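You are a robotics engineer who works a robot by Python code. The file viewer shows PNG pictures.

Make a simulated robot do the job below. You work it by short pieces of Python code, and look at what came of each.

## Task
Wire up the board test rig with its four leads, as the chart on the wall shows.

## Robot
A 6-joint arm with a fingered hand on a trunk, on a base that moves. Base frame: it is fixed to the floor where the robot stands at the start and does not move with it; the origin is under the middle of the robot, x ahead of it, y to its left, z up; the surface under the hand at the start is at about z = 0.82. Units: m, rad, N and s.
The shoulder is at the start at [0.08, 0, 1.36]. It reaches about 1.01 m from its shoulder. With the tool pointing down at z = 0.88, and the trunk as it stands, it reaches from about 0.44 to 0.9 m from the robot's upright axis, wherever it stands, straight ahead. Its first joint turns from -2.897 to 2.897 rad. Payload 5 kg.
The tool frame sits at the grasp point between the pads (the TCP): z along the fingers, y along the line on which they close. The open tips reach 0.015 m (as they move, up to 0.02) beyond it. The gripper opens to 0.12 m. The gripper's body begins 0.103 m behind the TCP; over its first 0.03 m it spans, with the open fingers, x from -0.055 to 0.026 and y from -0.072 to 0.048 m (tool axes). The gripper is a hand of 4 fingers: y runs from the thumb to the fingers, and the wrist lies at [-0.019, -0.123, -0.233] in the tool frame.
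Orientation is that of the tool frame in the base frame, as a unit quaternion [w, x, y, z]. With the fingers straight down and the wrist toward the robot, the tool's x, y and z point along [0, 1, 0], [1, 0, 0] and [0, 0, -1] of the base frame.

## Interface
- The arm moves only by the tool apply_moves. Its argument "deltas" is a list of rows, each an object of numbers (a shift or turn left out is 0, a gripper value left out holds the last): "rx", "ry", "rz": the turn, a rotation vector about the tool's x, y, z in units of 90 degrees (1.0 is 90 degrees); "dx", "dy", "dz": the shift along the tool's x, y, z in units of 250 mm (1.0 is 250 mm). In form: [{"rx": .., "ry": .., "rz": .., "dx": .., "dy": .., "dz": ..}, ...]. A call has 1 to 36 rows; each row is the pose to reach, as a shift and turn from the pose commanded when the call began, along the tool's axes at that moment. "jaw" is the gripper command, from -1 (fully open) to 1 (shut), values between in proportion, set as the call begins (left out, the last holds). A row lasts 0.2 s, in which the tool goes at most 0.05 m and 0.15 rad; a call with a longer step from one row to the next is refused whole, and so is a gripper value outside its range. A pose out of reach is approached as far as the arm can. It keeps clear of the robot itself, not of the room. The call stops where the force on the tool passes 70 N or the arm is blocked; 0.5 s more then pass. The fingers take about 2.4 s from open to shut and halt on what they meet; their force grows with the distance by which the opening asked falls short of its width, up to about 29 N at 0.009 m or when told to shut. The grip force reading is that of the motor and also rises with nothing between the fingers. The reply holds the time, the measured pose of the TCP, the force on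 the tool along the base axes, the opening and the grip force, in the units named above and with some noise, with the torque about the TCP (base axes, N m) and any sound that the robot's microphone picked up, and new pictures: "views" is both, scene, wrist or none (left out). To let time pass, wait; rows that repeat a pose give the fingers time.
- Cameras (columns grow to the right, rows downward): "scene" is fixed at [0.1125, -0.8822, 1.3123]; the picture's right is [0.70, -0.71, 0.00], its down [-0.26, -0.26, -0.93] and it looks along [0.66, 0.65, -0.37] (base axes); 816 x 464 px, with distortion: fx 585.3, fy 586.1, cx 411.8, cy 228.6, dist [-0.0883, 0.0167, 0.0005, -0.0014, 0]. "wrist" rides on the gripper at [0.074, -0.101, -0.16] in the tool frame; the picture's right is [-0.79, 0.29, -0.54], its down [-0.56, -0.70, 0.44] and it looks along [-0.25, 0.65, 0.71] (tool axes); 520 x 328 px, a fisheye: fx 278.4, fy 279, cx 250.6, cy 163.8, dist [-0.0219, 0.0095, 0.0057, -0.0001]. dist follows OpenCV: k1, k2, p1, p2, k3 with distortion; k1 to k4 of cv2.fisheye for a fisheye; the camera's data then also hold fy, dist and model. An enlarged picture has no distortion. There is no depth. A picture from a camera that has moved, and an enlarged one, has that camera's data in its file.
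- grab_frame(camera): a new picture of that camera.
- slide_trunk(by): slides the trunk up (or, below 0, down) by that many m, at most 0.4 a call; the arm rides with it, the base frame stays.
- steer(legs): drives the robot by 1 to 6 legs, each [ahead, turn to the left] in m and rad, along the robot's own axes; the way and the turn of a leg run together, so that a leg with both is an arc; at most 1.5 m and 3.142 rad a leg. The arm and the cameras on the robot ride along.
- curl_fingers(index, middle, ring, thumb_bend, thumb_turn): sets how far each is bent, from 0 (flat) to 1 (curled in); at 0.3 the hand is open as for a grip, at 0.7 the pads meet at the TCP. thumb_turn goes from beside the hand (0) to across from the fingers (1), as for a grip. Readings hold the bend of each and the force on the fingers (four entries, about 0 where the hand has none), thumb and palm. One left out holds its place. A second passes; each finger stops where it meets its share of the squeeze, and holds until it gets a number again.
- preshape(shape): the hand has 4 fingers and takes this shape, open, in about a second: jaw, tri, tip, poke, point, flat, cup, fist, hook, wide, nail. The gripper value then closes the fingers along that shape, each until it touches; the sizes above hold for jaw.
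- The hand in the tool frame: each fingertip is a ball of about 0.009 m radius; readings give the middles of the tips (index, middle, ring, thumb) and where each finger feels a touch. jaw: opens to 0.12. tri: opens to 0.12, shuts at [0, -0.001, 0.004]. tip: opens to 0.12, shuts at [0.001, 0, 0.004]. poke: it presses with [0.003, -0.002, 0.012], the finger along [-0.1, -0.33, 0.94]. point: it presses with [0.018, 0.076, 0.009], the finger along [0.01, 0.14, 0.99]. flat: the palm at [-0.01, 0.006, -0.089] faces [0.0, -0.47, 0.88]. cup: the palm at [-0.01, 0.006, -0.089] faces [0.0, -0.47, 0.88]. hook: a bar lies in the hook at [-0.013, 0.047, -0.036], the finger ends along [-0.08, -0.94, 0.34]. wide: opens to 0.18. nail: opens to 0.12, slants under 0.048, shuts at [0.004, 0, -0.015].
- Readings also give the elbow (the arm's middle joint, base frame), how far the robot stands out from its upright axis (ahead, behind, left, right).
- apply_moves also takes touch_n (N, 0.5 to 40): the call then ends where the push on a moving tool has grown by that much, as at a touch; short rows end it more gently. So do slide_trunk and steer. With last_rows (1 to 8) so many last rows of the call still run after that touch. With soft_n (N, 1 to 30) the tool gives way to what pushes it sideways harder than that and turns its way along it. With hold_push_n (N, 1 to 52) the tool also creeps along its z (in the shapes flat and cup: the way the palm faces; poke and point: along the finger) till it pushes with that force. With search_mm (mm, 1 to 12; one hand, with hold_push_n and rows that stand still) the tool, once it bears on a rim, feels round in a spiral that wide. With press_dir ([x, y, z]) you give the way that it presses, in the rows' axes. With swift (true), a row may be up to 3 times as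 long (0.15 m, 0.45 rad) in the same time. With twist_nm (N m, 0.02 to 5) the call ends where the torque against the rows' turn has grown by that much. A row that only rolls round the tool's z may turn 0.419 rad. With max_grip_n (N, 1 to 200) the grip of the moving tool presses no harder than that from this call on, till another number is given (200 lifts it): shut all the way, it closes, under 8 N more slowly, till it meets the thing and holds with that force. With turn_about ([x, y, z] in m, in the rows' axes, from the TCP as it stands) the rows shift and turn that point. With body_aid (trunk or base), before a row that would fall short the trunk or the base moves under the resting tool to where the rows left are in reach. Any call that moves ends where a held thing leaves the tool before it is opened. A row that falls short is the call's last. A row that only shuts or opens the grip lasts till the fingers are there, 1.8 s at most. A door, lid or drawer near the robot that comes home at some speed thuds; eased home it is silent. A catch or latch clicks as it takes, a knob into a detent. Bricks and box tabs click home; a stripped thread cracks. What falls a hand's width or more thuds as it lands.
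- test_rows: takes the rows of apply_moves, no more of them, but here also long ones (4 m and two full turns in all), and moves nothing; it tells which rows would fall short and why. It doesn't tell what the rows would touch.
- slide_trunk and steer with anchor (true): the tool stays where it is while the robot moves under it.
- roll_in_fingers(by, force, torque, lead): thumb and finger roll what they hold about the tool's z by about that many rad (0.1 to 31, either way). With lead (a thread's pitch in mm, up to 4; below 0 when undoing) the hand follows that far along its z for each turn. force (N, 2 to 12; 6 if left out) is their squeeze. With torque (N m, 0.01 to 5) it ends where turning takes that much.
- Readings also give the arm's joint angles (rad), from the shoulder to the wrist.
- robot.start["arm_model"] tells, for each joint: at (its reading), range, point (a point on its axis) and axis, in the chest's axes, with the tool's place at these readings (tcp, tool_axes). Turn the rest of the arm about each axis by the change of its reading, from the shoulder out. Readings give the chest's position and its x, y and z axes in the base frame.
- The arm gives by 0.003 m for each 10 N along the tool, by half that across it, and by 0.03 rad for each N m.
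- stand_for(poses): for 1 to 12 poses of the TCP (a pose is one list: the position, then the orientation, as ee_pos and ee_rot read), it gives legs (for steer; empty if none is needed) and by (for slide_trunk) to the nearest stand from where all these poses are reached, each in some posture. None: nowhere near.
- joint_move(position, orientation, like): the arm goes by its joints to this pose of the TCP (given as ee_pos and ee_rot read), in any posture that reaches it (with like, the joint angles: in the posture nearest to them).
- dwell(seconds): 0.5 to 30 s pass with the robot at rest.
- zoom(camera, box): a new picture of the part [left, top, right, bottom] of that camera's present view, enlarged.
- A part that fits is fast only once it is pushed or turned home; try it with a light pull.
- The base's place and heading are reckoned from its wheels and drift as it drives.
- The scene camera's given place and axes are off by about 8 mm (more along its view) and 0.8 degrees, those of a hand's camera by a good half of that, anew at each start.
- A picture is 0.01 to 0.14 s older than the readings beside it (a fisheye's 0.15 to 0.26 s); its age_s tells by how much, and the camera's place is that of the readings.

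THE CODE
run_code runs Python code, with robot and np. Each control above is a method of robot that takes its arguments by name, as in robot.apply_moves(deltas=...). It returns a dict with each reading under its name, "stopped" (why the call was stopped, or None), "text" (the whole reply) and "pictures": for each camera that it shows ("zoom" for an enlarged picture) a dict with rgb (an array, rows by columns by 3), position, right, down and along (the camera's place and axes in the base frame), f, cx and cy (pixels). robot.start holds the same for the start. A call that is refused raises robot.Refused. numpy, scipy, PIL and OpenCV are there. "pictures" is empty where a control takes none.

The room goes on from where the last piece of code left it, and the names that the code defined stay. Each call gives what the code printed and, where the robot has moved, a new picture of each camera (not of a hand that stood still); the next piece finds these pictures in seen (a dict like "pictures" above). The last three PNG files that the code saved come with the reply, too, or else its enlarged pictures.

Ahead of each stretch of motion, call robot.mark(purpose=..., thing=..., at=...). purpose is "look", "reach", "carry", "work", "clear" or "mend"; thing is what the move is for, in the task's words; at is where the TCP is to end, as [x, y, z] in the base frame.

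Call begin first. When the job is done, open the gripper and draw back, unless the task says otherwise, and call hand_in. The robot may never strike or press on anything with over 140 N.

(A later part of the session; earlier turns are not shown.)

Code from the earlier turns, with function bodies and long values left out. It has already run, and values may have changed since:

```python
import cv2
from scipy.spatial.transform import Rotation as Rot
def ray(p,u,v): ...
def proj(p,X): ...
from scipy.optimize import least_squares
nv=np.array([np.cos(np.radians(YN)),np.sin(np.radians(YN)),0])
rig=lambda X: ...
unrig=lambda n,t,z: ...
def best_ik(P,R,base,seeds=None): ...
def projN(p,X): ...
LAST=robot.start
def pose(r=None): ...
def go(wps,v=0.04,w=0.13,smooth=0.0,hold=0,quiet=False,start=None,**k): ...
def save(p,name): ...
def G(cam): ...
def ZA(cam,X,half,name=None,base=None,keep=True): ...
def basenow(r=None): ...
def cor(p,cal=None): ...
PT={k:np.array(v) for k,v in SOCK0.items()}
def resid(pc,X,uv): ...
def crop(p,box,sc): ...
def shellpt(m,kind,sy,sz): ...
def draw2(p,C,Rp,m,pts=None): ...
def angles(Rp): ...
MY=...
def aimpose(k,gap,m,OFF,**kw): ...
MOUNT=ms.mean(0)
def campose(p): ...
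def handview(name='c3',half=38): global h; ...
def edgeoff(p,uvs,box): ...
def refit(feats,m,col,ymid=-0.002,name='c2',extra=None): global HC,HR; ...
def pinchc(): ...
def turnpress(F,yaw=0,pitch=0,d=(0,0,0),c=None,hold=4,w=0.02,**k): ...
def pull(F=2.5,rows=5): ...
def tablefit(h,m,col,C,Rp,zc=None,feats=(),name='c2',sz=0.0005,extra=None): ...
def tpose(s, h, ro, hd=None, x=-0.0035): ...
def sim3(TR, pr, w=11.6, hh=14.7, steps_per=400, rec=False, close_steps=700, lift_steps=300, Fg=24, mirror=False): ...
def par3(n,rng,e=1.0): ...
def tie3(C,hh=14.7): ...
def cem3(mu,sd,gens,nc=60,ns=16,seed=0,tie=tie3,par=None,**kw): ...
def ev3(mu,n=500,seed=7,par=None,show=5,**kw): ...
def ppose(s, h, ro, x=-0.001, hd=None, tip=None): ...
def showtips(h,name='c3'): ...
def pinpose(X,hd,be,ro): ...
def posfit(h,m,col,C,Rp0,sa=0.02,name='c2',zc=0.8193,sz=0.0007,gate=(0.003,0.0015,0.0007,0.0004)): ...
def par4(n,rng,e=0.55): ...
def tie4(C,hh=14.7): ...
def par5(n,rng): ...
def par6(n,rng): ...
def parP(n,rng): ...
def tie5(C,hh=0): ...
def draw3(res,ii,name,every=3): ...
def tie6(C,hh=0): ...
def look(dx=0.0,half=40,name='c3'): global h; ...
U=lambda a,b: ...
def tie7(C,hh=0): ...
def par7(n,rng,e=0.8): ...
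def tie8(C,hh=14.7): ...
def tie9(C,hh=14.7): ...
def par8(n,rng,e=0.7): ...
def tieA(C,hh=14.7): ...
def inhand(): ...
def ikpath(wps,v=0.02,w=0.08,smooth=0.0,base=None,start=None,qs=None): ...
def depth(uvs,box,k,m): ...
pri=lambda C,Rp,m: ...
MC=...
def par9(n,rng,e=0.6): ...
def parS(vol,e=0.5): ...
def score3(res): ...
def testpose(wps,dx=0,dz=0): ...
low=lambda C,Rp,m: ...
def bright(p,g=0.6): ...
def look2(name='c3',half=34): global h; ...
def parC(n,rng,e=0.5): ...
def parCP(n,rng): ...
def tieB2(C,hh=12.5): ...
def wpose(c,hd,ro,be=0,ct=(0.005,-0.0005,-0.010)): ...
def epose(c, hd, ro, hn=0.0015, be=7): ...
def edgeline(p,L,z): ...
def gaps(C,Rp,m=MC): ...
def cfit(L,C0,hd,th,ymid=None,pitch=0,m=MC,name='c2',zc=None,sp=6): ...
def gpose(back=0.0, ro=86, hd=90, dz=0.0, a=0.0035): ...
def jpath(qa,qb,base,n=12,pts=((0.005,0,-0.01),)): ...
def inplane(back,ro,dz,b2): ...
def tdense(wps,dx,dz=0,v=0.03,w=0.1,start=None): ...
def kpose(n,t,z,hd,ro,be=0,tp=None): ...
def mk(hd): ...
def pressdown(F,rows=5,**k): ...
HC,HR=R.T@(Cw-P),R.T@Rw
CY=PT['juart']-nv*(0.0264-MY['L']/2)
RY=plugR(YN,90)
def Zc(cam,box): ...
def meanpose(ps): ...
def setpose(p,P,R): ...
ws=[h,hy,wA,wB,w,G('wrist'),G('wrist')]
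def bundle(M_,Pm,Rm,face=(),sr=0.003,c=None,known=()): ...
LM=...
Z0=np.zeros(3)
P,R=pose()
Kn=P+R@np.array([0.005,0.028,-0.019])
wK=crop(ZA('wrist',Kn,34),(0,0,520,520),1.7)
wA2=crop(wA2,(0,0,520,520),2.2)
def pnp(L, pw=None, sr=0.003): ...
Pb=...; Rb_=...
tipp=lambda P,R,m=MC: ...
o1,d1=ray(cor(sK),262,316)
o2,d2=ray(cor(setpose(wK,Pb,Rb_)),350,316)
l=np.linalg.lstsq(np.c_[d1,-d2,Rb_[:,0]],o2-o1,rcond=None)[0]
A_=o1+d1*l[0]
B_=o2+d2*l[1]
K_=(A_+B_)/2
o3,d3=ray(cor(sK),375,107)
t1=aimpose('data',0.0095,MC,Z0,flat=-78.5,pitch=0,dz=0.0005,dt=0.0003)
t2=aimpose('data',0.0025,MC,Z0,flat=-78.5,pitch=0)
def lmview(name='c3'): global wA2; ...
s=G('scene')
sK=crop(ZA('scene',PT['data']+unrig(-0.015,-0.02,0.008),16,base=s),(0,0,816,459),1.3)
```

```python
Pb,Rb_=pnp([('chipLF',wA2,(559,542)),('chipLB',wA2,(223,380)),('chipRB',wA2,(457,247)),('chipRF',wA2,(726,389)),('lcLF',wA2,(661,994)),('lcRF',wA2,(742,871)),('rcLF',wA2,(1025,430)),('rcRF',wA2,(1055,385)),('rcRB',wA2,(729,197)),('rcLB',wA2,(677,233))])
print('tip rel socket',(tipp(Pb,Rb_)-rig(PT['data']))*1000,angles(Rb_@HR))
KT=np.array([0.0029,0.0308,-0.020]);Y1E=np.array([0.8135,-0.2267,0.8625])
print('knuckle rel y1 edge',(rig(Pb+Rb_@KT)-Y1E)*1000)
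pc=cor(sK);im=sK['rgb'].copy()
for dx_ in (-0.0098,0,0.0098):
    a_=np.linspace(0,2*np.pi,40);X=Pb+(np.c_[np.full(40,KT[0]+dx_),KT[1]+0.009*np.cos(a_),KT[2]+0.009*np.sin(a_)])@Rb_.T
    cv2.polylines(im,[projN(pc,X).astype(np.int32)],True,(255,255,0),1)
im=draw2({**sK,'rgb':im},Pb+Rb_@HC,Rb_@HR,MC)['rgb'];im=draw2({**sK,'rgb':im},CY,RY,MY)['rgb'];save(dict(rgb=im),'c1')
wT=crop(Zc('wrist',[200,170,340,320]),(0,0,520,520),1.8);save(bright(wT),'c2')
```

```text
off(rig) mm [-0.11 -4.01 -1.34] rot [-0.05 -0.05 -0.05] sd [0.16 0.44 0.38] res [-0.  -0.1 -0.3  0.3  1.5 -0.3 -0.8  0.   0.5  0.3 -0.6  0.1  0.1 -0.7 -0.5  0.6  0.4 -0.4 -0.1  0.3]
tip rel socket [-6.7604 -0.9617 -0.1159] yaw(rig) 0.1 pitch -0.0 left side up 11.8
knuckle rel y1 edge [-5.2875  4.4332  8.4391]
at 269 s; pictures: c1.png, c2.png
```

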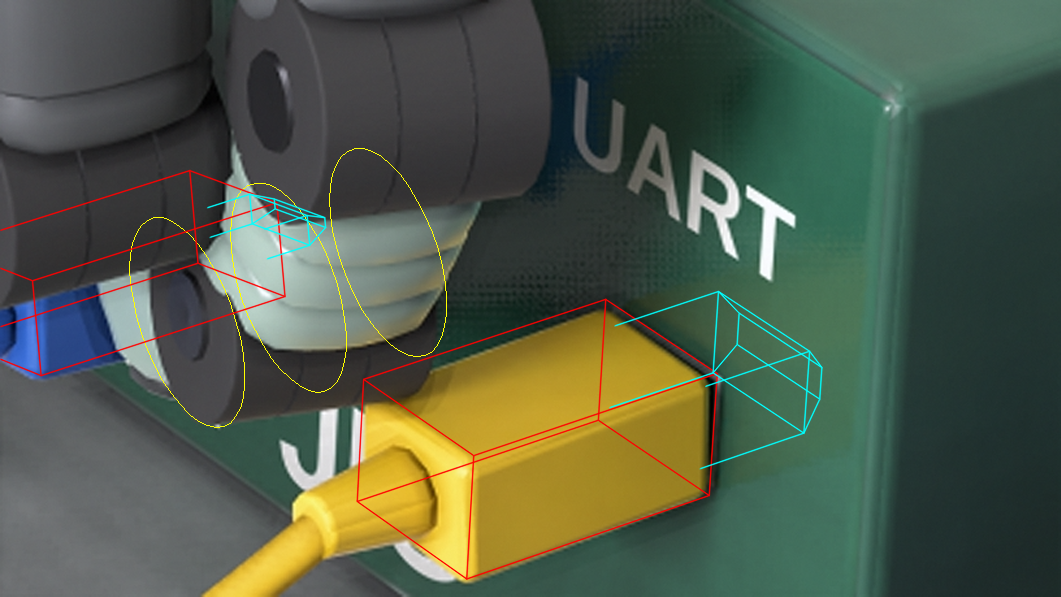

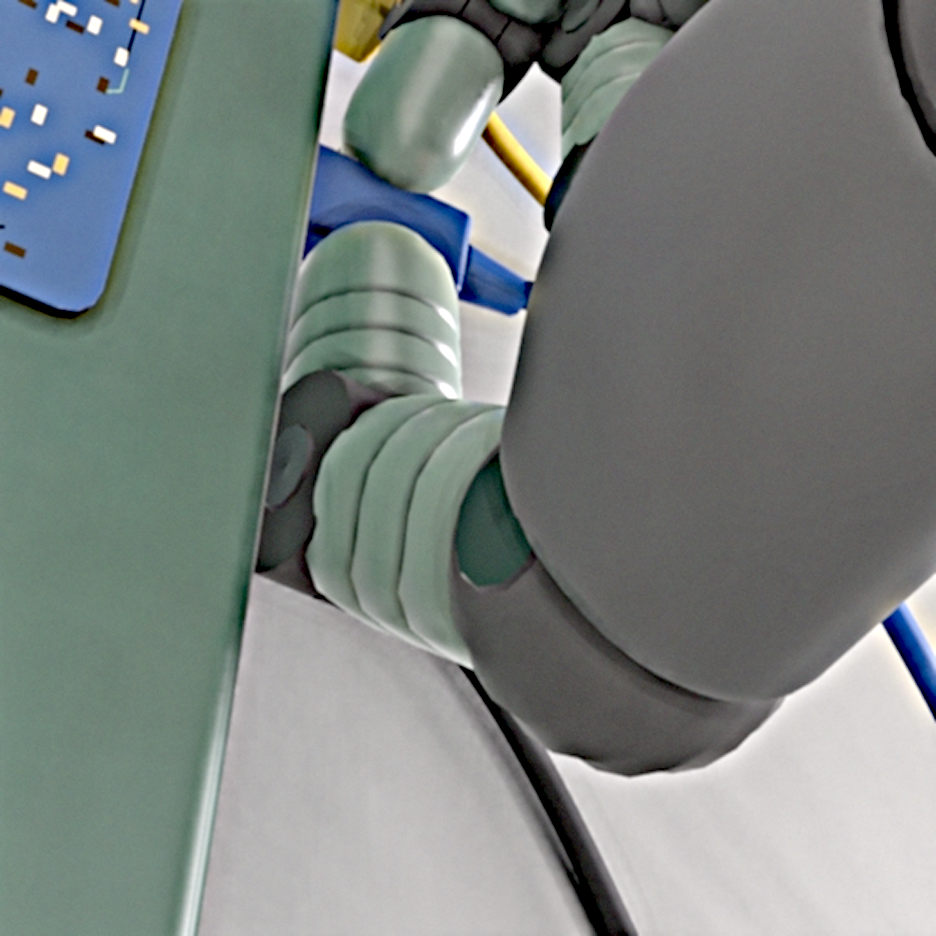

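```python
KT=np.array([0.0029,0.0308,-0.0185])
def kclear(P,R):
    k=rig(P+R@KT);lo=np.array([0.8130,-0.2413,0.8513]);hi=np.array([0.8385,-0.2267,0.8627]);return round(float(np.linalg.norm(np.maximum(np.maximum(lo-k,k-hi),0))*1000),1)
print('now',kclear(Pb,Rb_))
for pit,ro in ((0,11.8),(0,13),(0,14),(0,15),(-5,11),(-8,9),(-11,7),(-11,8.5),(-13,7)):
    print(pit,ro,[kclear(*aimpose('data',g,MC,Z0,flat=-90+ro,pitch=pit)) for g in (0.006,0.003,0,-0.003,-0.006)])
for pit,ro in ((-11,8),(0,14)):
    Pt,Rt=aimpose('data',-0.003,MC,Z0,flat=-90+ro,pitch=pit);print(best_ik(Pt-unrig(0,-0.004,0),Rt,basenow()),'camera',rig(Pt+Rt@MOUNT[:3]))
```

```text
now 9.2
0 11.8 [9.5, 8.7, 8.6, 8.6, 8.6]
0 13 [10.1, 9.3, 9.2, 9.2, 9.2]
0 14 [10.6, 9.8, 9.8, 9.8, 9.8]
0 15 [11.1, 10.4, 10.3, 10.3, 10.3]
-5 11 [10.3, 9.9, 9.9, 9.9, 9.9]
-8 9 [10.1, 9.8, 9.8, 9.8, 9.8]
-11 7 [9.9, 9.8, 9.8, 9.8, 9.8]
-11 8.5 [10.7, 10.6, 10.6, 10.6, 10.6]
-13 7 [10.5, 10.5, 10.5, 10.5, 10.5]
(array([ 0.3348,  0.9538,  0.    ,  0.5479, -0.7765, -1.5921,  1.5372]), np.float64(1.1183172806085522e-12)) camera [ 0.9183 -0.0821  0.9871]
(array([ 0.31  ,  0.7571,  0.    ,  0.8735, -0.8618, -1.5538,  1.6002]), np.float64(2.417451151263661e-13)) camera [ 0.8921 -0.0678  0.987 ]
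at 269 s; pictures: none, as the robot has not moved
```

```python
t1=aimpose('data',0.0075,MC,Z0,flat=-81.5,pitch=-9.5,dz=0.0003);t2=aimpose('data',0.0025,MC,Z0,flat=-81.5,pitch=-9.5,dz=-0.0002)
r=go([t1],v=0.002,w=0.04,start=(Pb,Rb_))
r=go([t2],v=0.0015,start=t1,touch_n=2.5,hold=1);cur=t2
print(LAST['finger forces'],LAST['touch'])
lmview()
s=G('scene');sK=crop(ZA('scene',PT['data']+unrig(-0.015,-0.02,0.008),16,base=s),(0,0,816,459),1.3);save(sK,'c1')
```

```text
t 270.8 stop None rig [ 0.8069 -0.1881  0.8492] F(rig) [-0.  -0.4 -0.4] M [-0.03, -0.01, -0.02] open 0.0081 grip 13.7 q [0.332, 0.862, 0.0, 0.724, -0.789, -1.637, 1.499]
   > touch: [[0.0016, 0.0057, -0.0112], -, -, [0.001, -0.0068, -0.0119]]
   > joints allow a turn about the tool's z of: [0.175, -2.618]
t 272.1 stop None rig [ 0.8141 -0.1893  0.8491] F(rig) [0.3 0.5 0.6] M [-0.02, -0.05, -0.01] open 0.0081 grip 14.1 q [0.33, 0.89, 0.0, 0.668, -0.789, -1.618, 1.52]
   > touch: [[0.0021, 0.0061, -0.0114], -, -, [0.0007, -0.0071, -0.0121]]
   > joints allow a turn about the tool's z of: [0.0, -2.618]
[12.1, 0.0, 0.0, 0.1, 11.7, 0.0] [[0.0021, 0.0061, -0.0114], None, None, [0.0007, -0.0071, -0.0121]]
at 272 s; pictures: scene, wrist, c3.png, c1.png
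```

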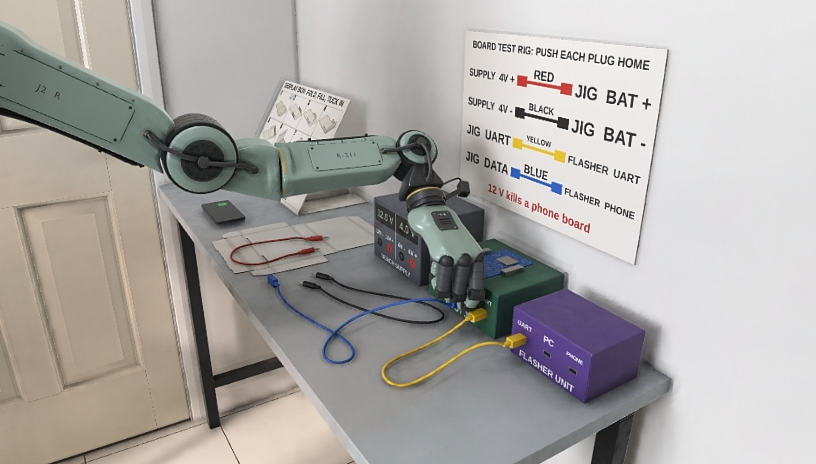

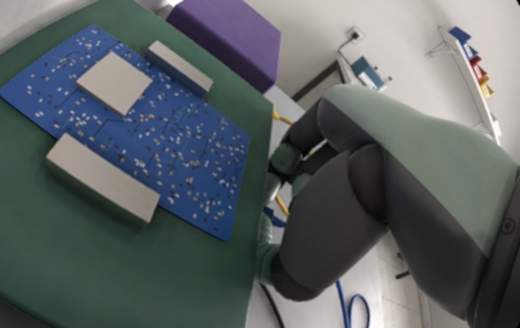

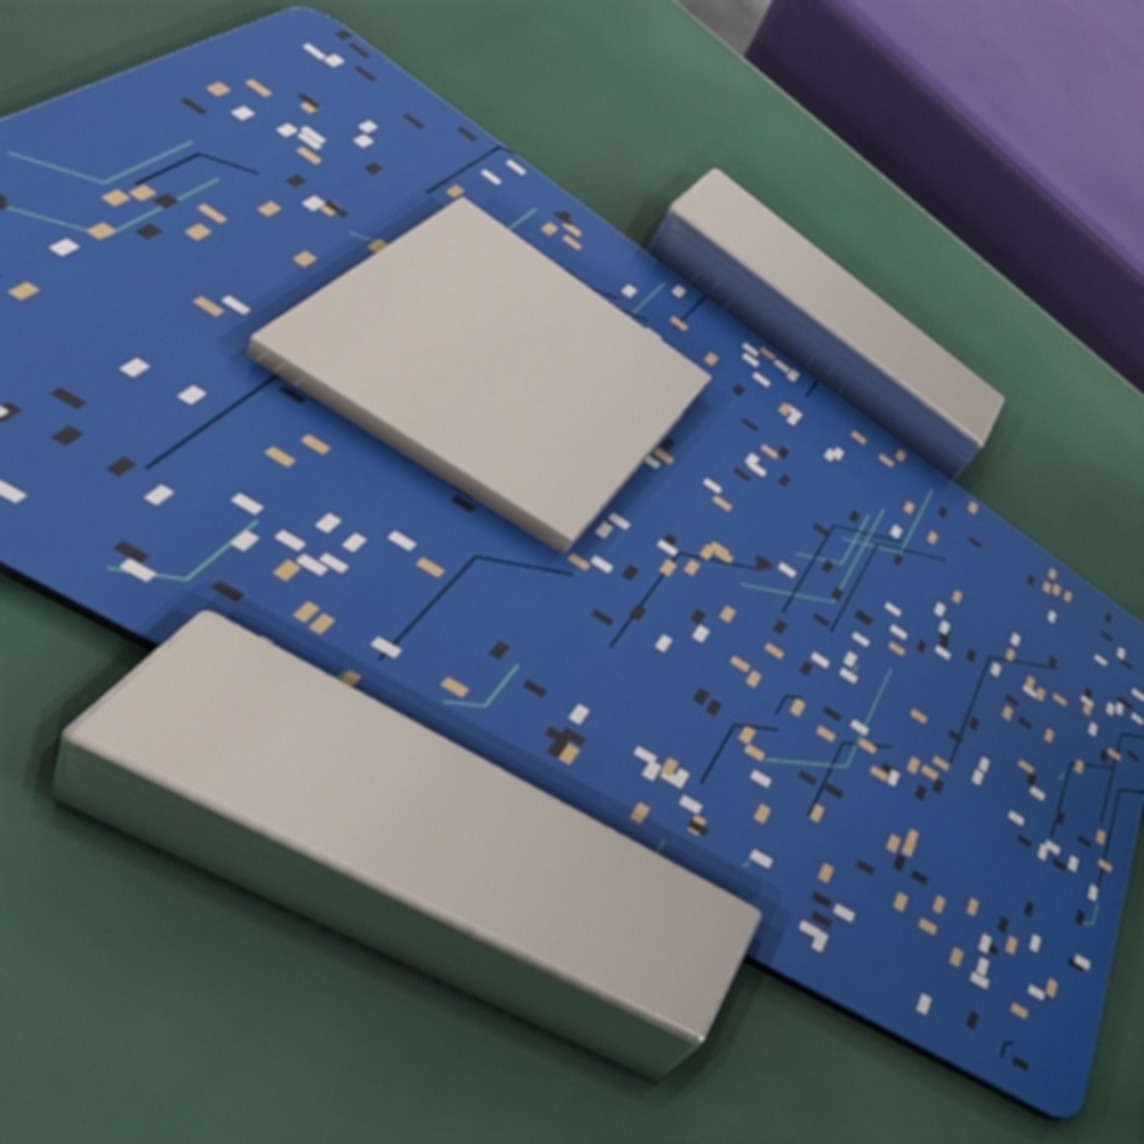

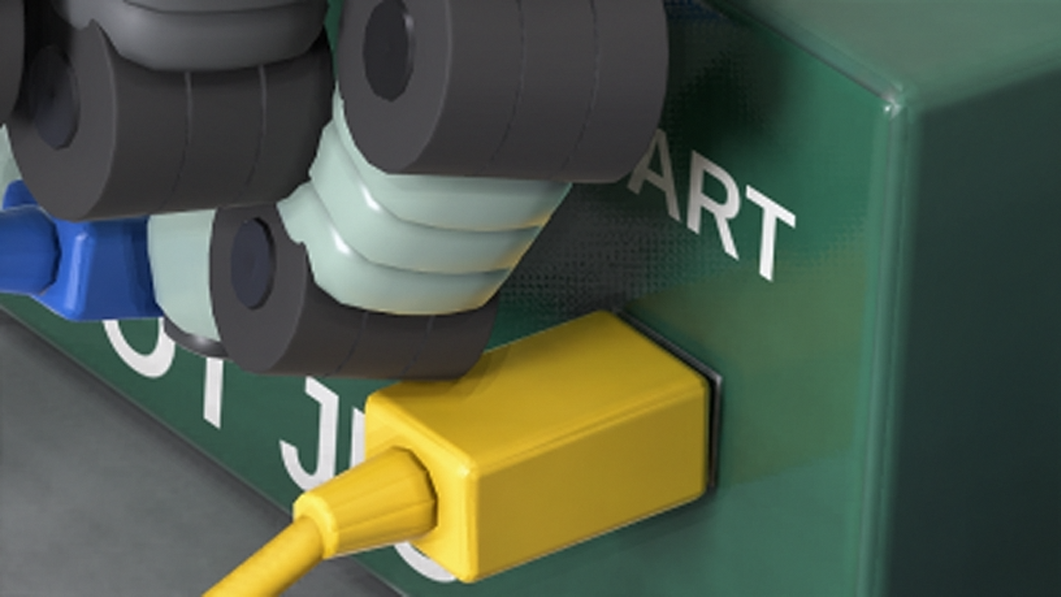

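```python
Pb,Rb_=pnp([('chipLF',wA2,(570,541)),('chipLB',wA2,(250,337)),('chipRB',wA2,(463,197)),('chipRF',wA2,(713,378)),('lcLF',wA2,(700,1041)),('lcRF',wA2,(762,912)),('rcLF',wA2,(981,445)),('rcRF',wA2,(1006,399)),('rcRB',wA2,(715,168)),('rcLB',wA2,(671,207))])
print('tip rel socket',(tipp(Pb,Rb_)-rig(PT['data']))*1000,angles(Rb_@HR),kclear(Pb,Rb_))
z3=crop(ZA('scene',Pb+Rb_@HC-nv*0.01,10,base=s),(0,0,816,459),1.3);save(draw2(z3,Pb+Rb_@HC,Rb_@HR,MC),'c1');print('px/mm',cor(z3)['f']/np.linalg.norm(Pb-cor(z3)['position'])/1000)
```

```text
off(rig) mm [-1.51 -6.1  -0.84] rot [ 0.01 -0.03  0.01] sd [0.16 0.41 0.35] res [ 0.4 -0.9 -0.2  0.4  0.4  0.6 -1.2 -0.2  0.6  0.2 -0.5  0.2  0.5 -0.1 -0.8  0.3  0.7 -0.3  0.2 -0.1]
tip rel socket [-2.7779 -0.7123 -0.9113] yaw(rig) -0.2 pitch -9.4 left side up 8.7 9.2
px/mm 11.821867689092759
at 272 s; pictures: c1.png
```

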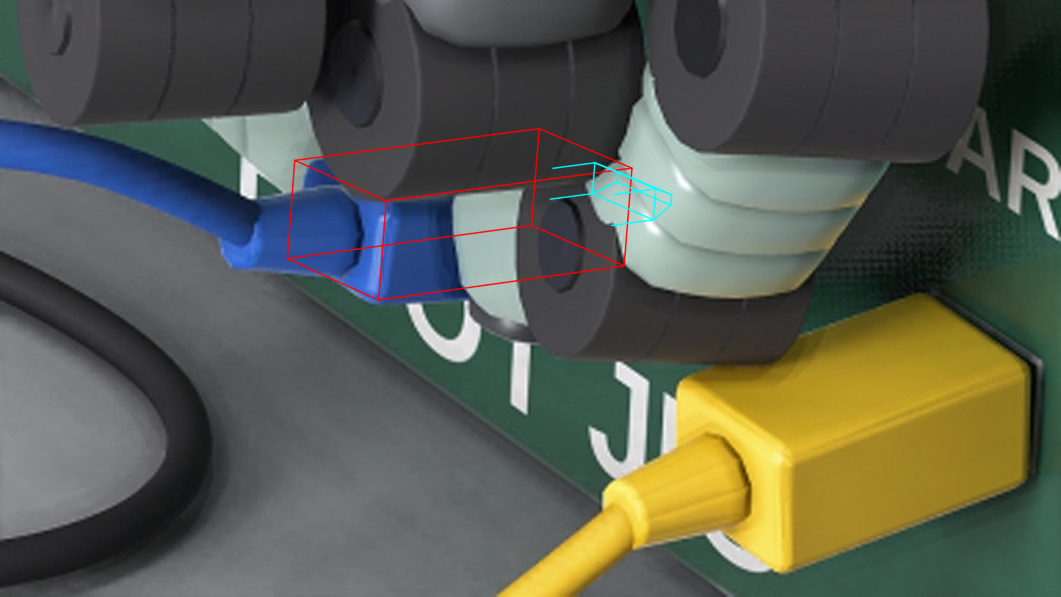

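```python
z4=crop(ZA('scene',Pb+Rb_@HC-nv*0.012,6,base=s),(150,60,666,400),2.3);save(bright(z4,0.7),'c1');save(draw2(z4,Pb+Rb_@HC,Rb_@HR,MC),'c2');print('px/mm',cor(z4)['f']/np.linalg.norm(Pb-cor(z4)['position'])/1000)
hN=crop(ZA('wrist',pose()[0]+pose()[1]@HC-nv*0.01,20),(0,0,520,520),1.7);save(draw2(setpose(hN,Pb,Rb_),Pb+Rb_@HC,Rb_@HR,MC),'c3')
```

```text
px/mm 20.915612065317955
at 272 s; pictures: c1.png, c2.png, c3.png
```

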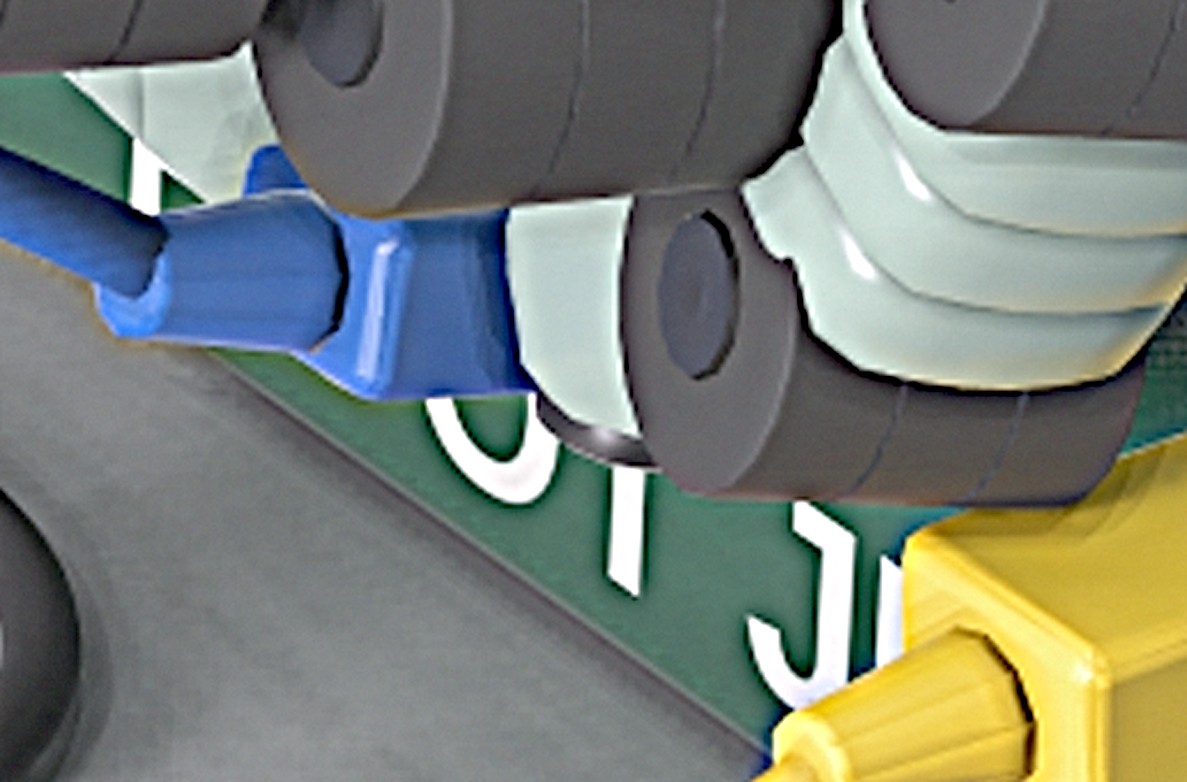

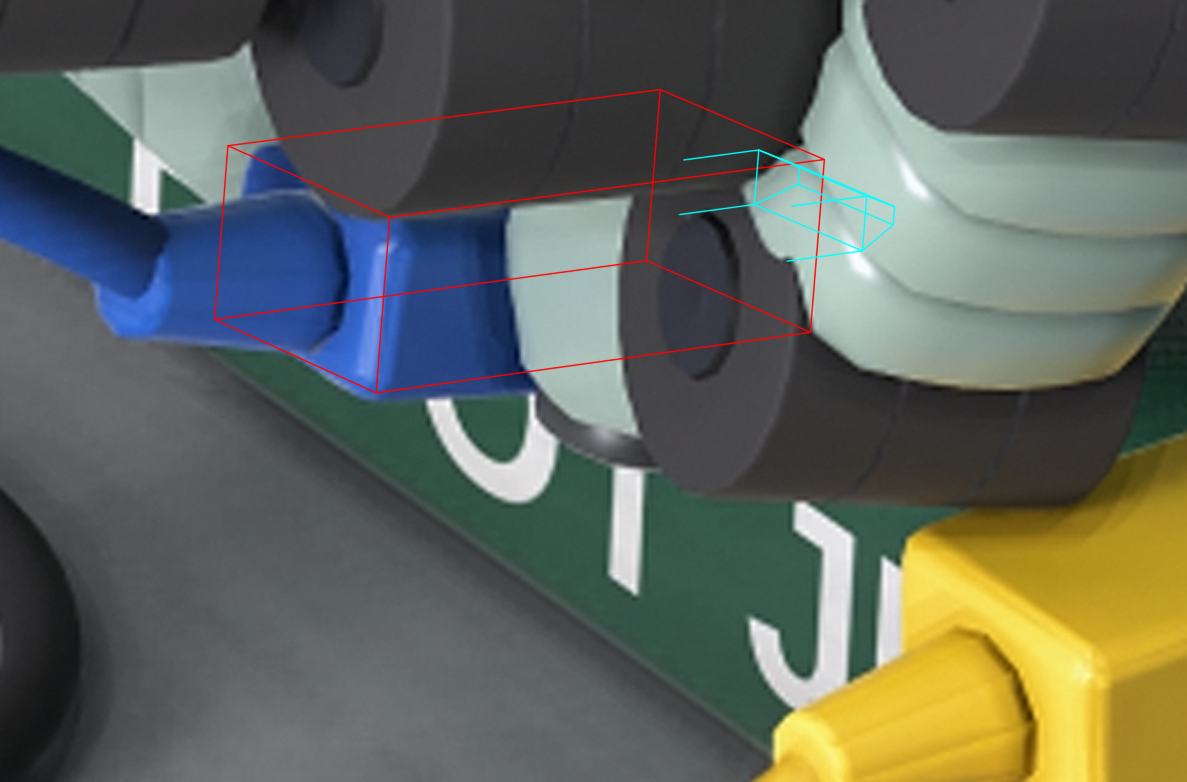

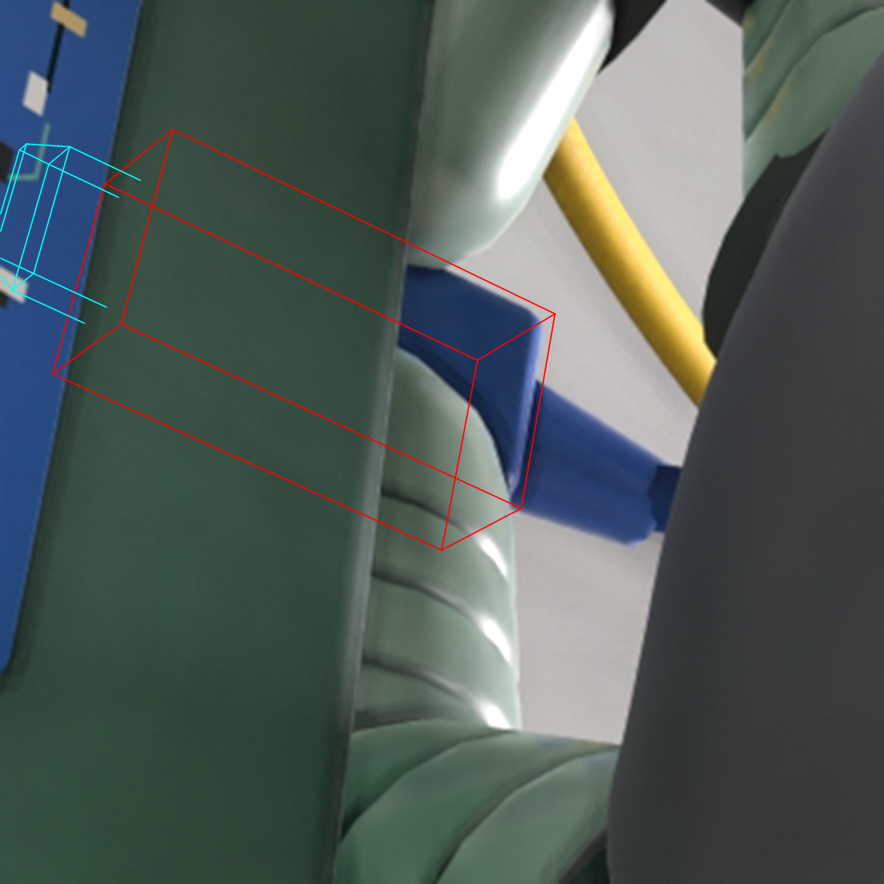

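```python
h0=ws[0];P0,R0=campose(h0)
def twofit(obsW,obsS,m,free,HC0,HR0,pri={}):
    # obs: (picture, toolP, toolR, [(kind,data,uv)])
    def un(x):
        mm=dict(m);mm.update(dict(zip(free,x[6:])));return x[:3],HR0@Rot.from_rotvec(x[3:6]).as_matrix(),mm
    def pt(mm,kind,d):
        if kind in('c','e'): return np.array(d)*(np.array([mm['L'],mm['W'],mm['H']])/2-(0.00042 if kind=='c' else 0.0003))
        if kind=='boot': return np.array([-mm['L']/2-mm['bL']*d,0,0])
        if kind=='root': return np.array([mm['L']/2,d[0]*mm['sW']/2,d[1]*mm['sH']/2])
        return shellpt(mm,kind,*d)
    def f(x):
        c,r_,mm=un(x);out=[]
        for p,P,R,L_ in obsW+obsS:
            pc=cor(p)
            for kind,d,uv,sg in L_:
                X=P+R@(c+r_@pt(mm,kind,d))
                if kind=='e':
                    o,dd=ray(pc,*uv);n_=np.cross(dd,R@r_[:,0]);out.append((X-o)@n_/np.linalg.norm(n_)/sg)
                else: out+=list(resid(pc,X,uv)/sg)
        return np.r_[out,[(mm[k]-m[k])/pri.get(k,0.0005) for k in free]]
    s_=least_squares(f,np.r_[HC0,0,0,0,[m[k] for k in free]],x_scale=[.001]*3+[.02]*3+[.001]*len(free));c,r_,mm=un(s_.x)
    sd=np.sqrt(np.diag(np.linalg.inv(s_.jac.T@s_.jac)));print({k:round(float(mm[k])*1000,2) for k in free},'sd',(sd[:3]*1000).round(2),np.degrees(sd[3:6]).round(1),'res',s_.fun.round(1));return c,r_,mm
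MC['bL']=0.010
oW=[(h0,P0,R0,[('c',(1,1,-1),(365,222),2e-4),('c',(1,-1,1),(260,446),2e-4),('c',(-1,1,-1),(739,400),2e-4),('c',(-1,-1,-1),(707,575),4e-4),('e',(1,1,-1),(410,237),1e-4),('e',(1,1,-1),(700,375),1e-4),('e',(1,-1,1),(340,487),1e-4),
     ('tip',(1,-1),(220,229),1.5e-4),('tip',(-1,-1),(191,328),1.5e-4),('root',(-1,-1),(295,381),2e-4),('root',(1,-1),(324,260),2e-4),('boot',1,(850,582),3e-4)])]
oS=[(z4,Pb,Rb_,[('c',(-1,1,1),(372,398),3e-4),('c',(-1,-1,-1),(256,150),3e-4),('c',(-1,1,-1),(393,228),5e-4),('e',(1,1,1),(400,399),1e-4),('e',(1,1,1),(532,393),1e-4),('boot',1,(130,273),2e-4),('boot',0,(303,272),3e-4)])]
c_,r_,mm=twofit(oW,oS,MC,['L','W','H','bL','sL','sW','sH'],HC,HR,dict(bL=0.001))
HC_old,HR_old=HC.copy(),HR.copy();HC,HR=c_,r_;inhand()
print('tip rel socket',(tipp(Pb,Rb_,mm)-rig(PT['data']))*1000,angles(Rb_@HR))
save(draw2(z4,Pb+Rb_@HC,Rb_@HR,mm),'c1');save(draw2(h0,P0+R0@HC,R0@HR,mm),'c2')
```

```text
{'L': 25.68, 'W': 12.4, 'H': 8.82, 'bL': 10.08, 'sL': 6.45, 'sW': 8.01, 'sH': 2.56} sd [0.11 0.11 0.14] [1.5 0.6 0.4] res [-0.6 -0.9 -0.7  0.1 -0.3 -1.2 -0.1 -1.1 -0.3  0.2  0.   0.4  0.  -0.9  0.6  0.2 -0.9  1.7  0.6 -1.4 -0.6 -1.4 -0.4 -0.4 -0.   0.   0.4 -0.7  0.2
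 -1.1  0.9 -0.3  0.  -0.5 -0.2  0.7  0.1 -0.7 -0.4 -0.3]
HC [  3.3  -0.  -10.5] in-hand yaw(left) 3.8 lean 8.5 alpha 92.4
tip rel socket [-4.0378 -2.5428 -3.0672] yaw(rig) -3.2 pitch -13.4 left side up 5.4
at 272 s; pictures: c1.png, c2.png
```

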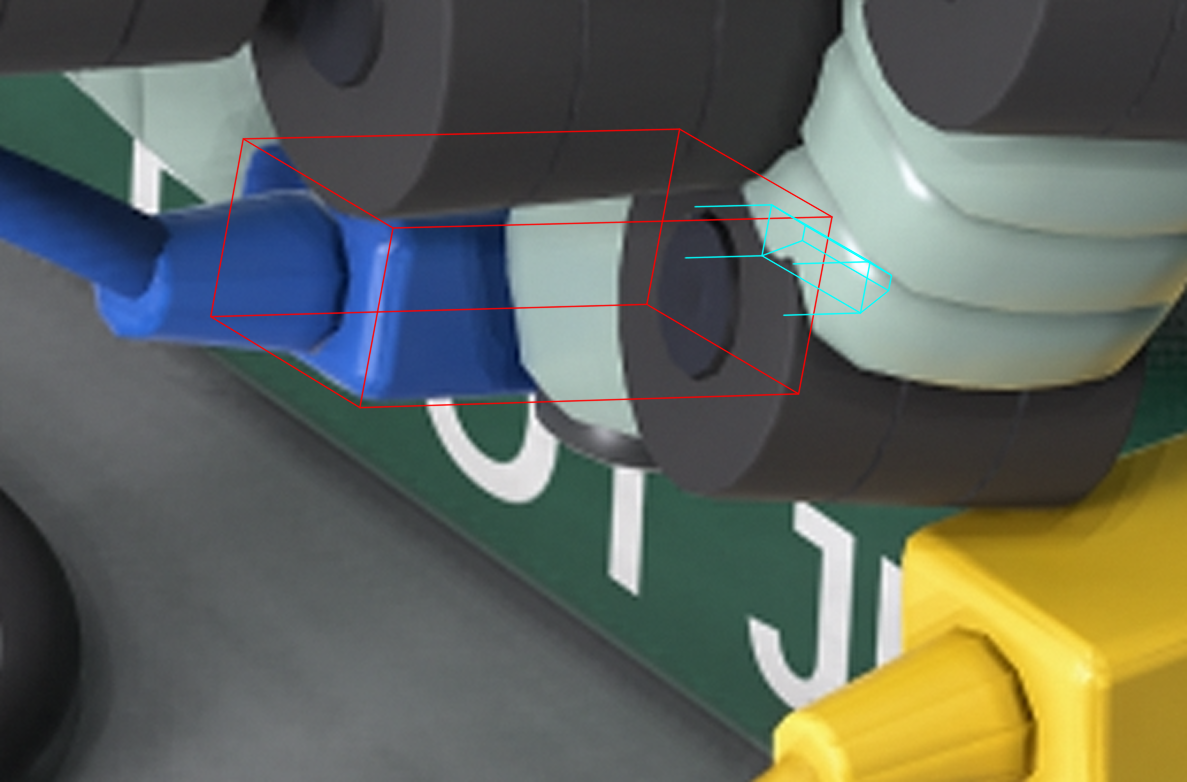

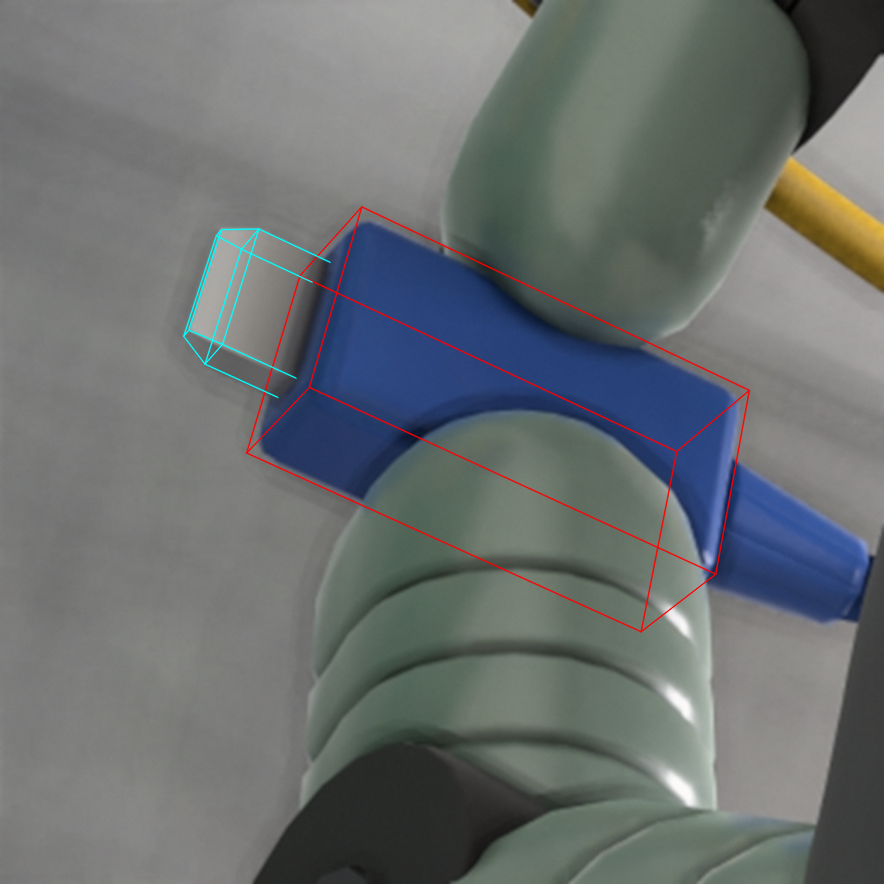

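```python
MC.update(mm);MC['sS']=MC['sL']-0.002
for pit,ro in ((0,5),(0,6),(0,7),(0,8),(0,9),(-3,5),(-5,3),(-5,4),(-7,2),(-8,3)):
    print(pit,ro,[kclear(*aimpose('data',g,MC,Z0,flat=-90+ro,pitch=pit)) for g in (0.006,0.003,0,-0.003,-0.006)])
print(kclear(Pb,Rb_))
```

```text
0 5 [8.4, 8.0, 8.0, 8.0, 8.0]
0 6 [8.9, 8.5, 8.5, 8.5, 8.5]
0 7 [9.4, 9.1, 9.1, 9.1, 9.1]
0 8 [9.9, 9.6, 9.6, 9.6, 9.6]
0 9 [10.4, 10.2, 10.2, 10.2, 10.2]
-3 5 [9.1, 8.9, 8.9, 8.9, 8.9]
-5 3 [8.6, 8.5, 8.5, 8.5, 8.5]
-5 4 [9.2, 9.0, 9.0, 9.0, 9.0]
-7 2 [8.7, 8.6, 8.6, 8.6, 8.6]
-8 3 [9.5, 9.5, 9.5, 9.5, 9.5]
9.2
at 272 s; pictures: none, as the robot has not moved
```

```python
t1=aimpose('data',0.002,MC,Z0,flat=-85.2,pitch=-4.5,dz=0.0001);t2=aimpose('data',-0.005,MC,Z0,flat=-85.2,pitch=-4.5,dz=-0.0001)
robot.mark(purpose='work',thing='small blue plug into JIG DATA',at=[float(x) for x in t2[0]-nv*0.001])
r=go([t1],v=0.0015,w=0.04,start=(Pb,Rb_),hold=1);Pr1=pose()[0]
r=go([t2],v=0.0012,start=t1,touch_n=4,hold=1)
print('moved',(rig(pose()[0])-rig(Pr1))*1000,LAST['finger forces'],LAST['touch'])
s=G('scene');z5=crop(ZA('scene',Pb+Rb_@HC-nv*0.006,8,base=s),(100,40,716,420),1.9);save(draw2(z5,t1[0]+t1[1]@HC+nv*0.002,t1[1]@HR,MC),'c1');print('px/mm',cor(z5)['f']/np.linalg.norm(Pb-cor(z5)['position'])/1000)
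```

```text
t 273.7 stop None rig [ 0.8173 -0.1878  0.8484] F(rig) [-1.   0.3  0.2] M [-0.01, 0.01, -0.01] open 0.0076 grip 14.1 q [0.339, 0.73, 0.0, 0.984, -0.756, -1.576, 1.48]
   > touch: [[0.0007, 0.0066, -0.0099], -, -, [0.0007, -0.0068, -0.0123]]
   > joints allow a turn about the tool's z of: [0.349, -2.793]
t 275.4 stop stopped in row 6: the force on the tool changed by as much as was asked; the commanded pose now lies on the row's line, as far along as the tool got rig [ 0.8179 -0.1869  0.8485] F(rig) [-0.7 -0.5  0.2] M [0.0, 0.01, -0.03] open 0.0076 grip 14.2 q [0.339, 0.737, 0.0, 0.969, -0.756, -1.569, 1.484]
   > touch: [[0.0006, 0.0063, -0.0096], -, -, [0.0014, -0.0073, -0.0136]]
   > joints allow a turn about the tool's z of: [0.349, -2.793]
   > stopped in row 6: the force on the tool changed by as much as was asked; the commanded pose now lies on the row's line, as far along as the tool got
moved [0.5261 0.8386 0.1   ] [11.6, 0.0, 0.0, 0.0, 11.4, 0.1] [[0.0006, 0.0063, -0.0096], None, None, [0.0014, -0.0073, -0.0136]]
px/mm 17.278114314827874
at 275 s; pictures: scene, wrist, c1.png
```

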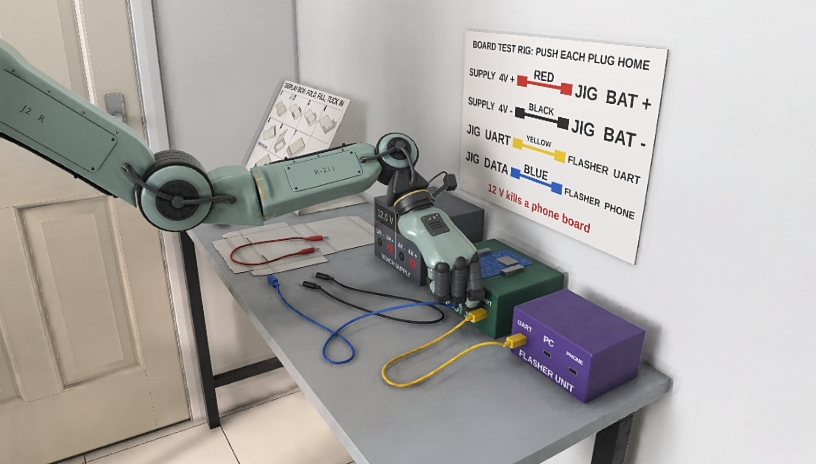

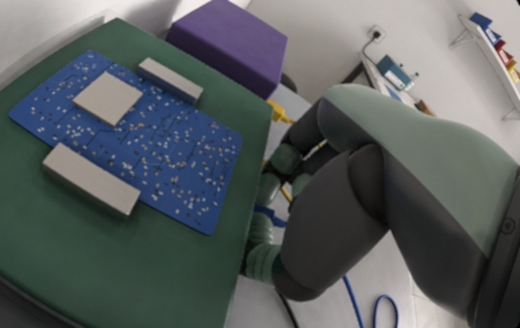

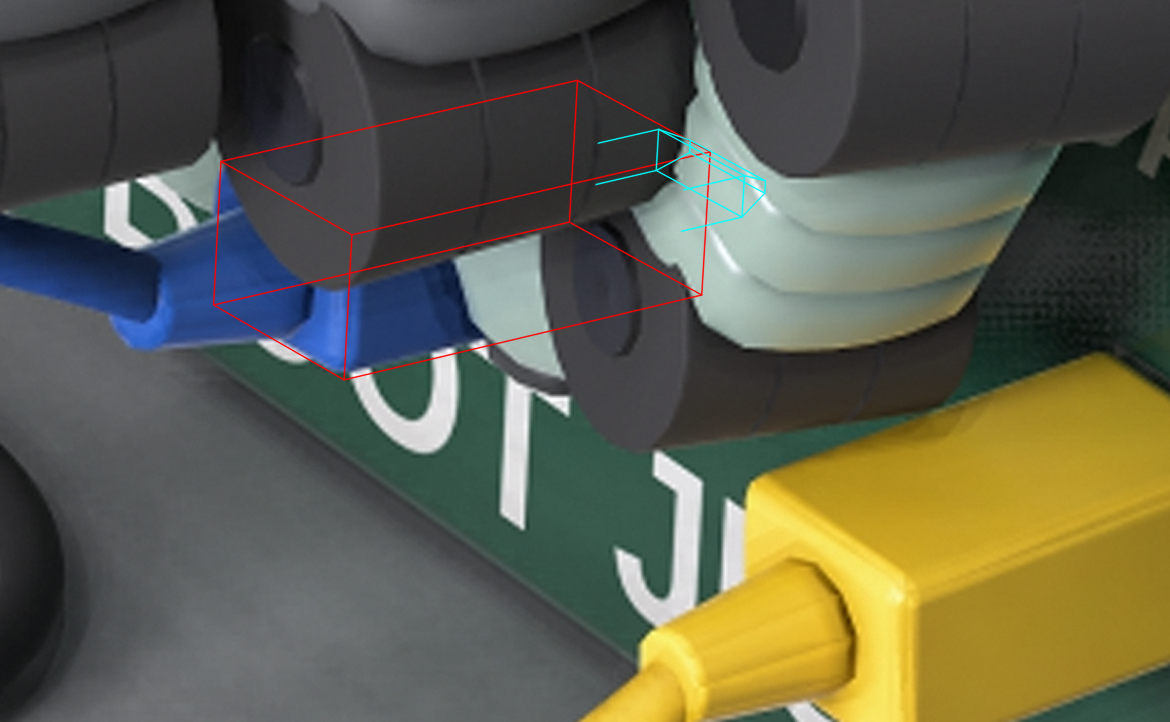

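```python
lmview('c3')
z5=crop(ZA('scene',t1[0]+t1[1]@HC-nv*0.012,6,base=s),(150,60,666,400),2.3);save(bright(z5,0.7),'c1')
hN=crop(ZA('wrist',pose()[0]+pose()[1]@HC-nv*0.012,20),(0,0,520,520),1.7);save(hN,'c2')
```

```text
at 275 s; pictures: c3.png, c1.png, c2.png
```

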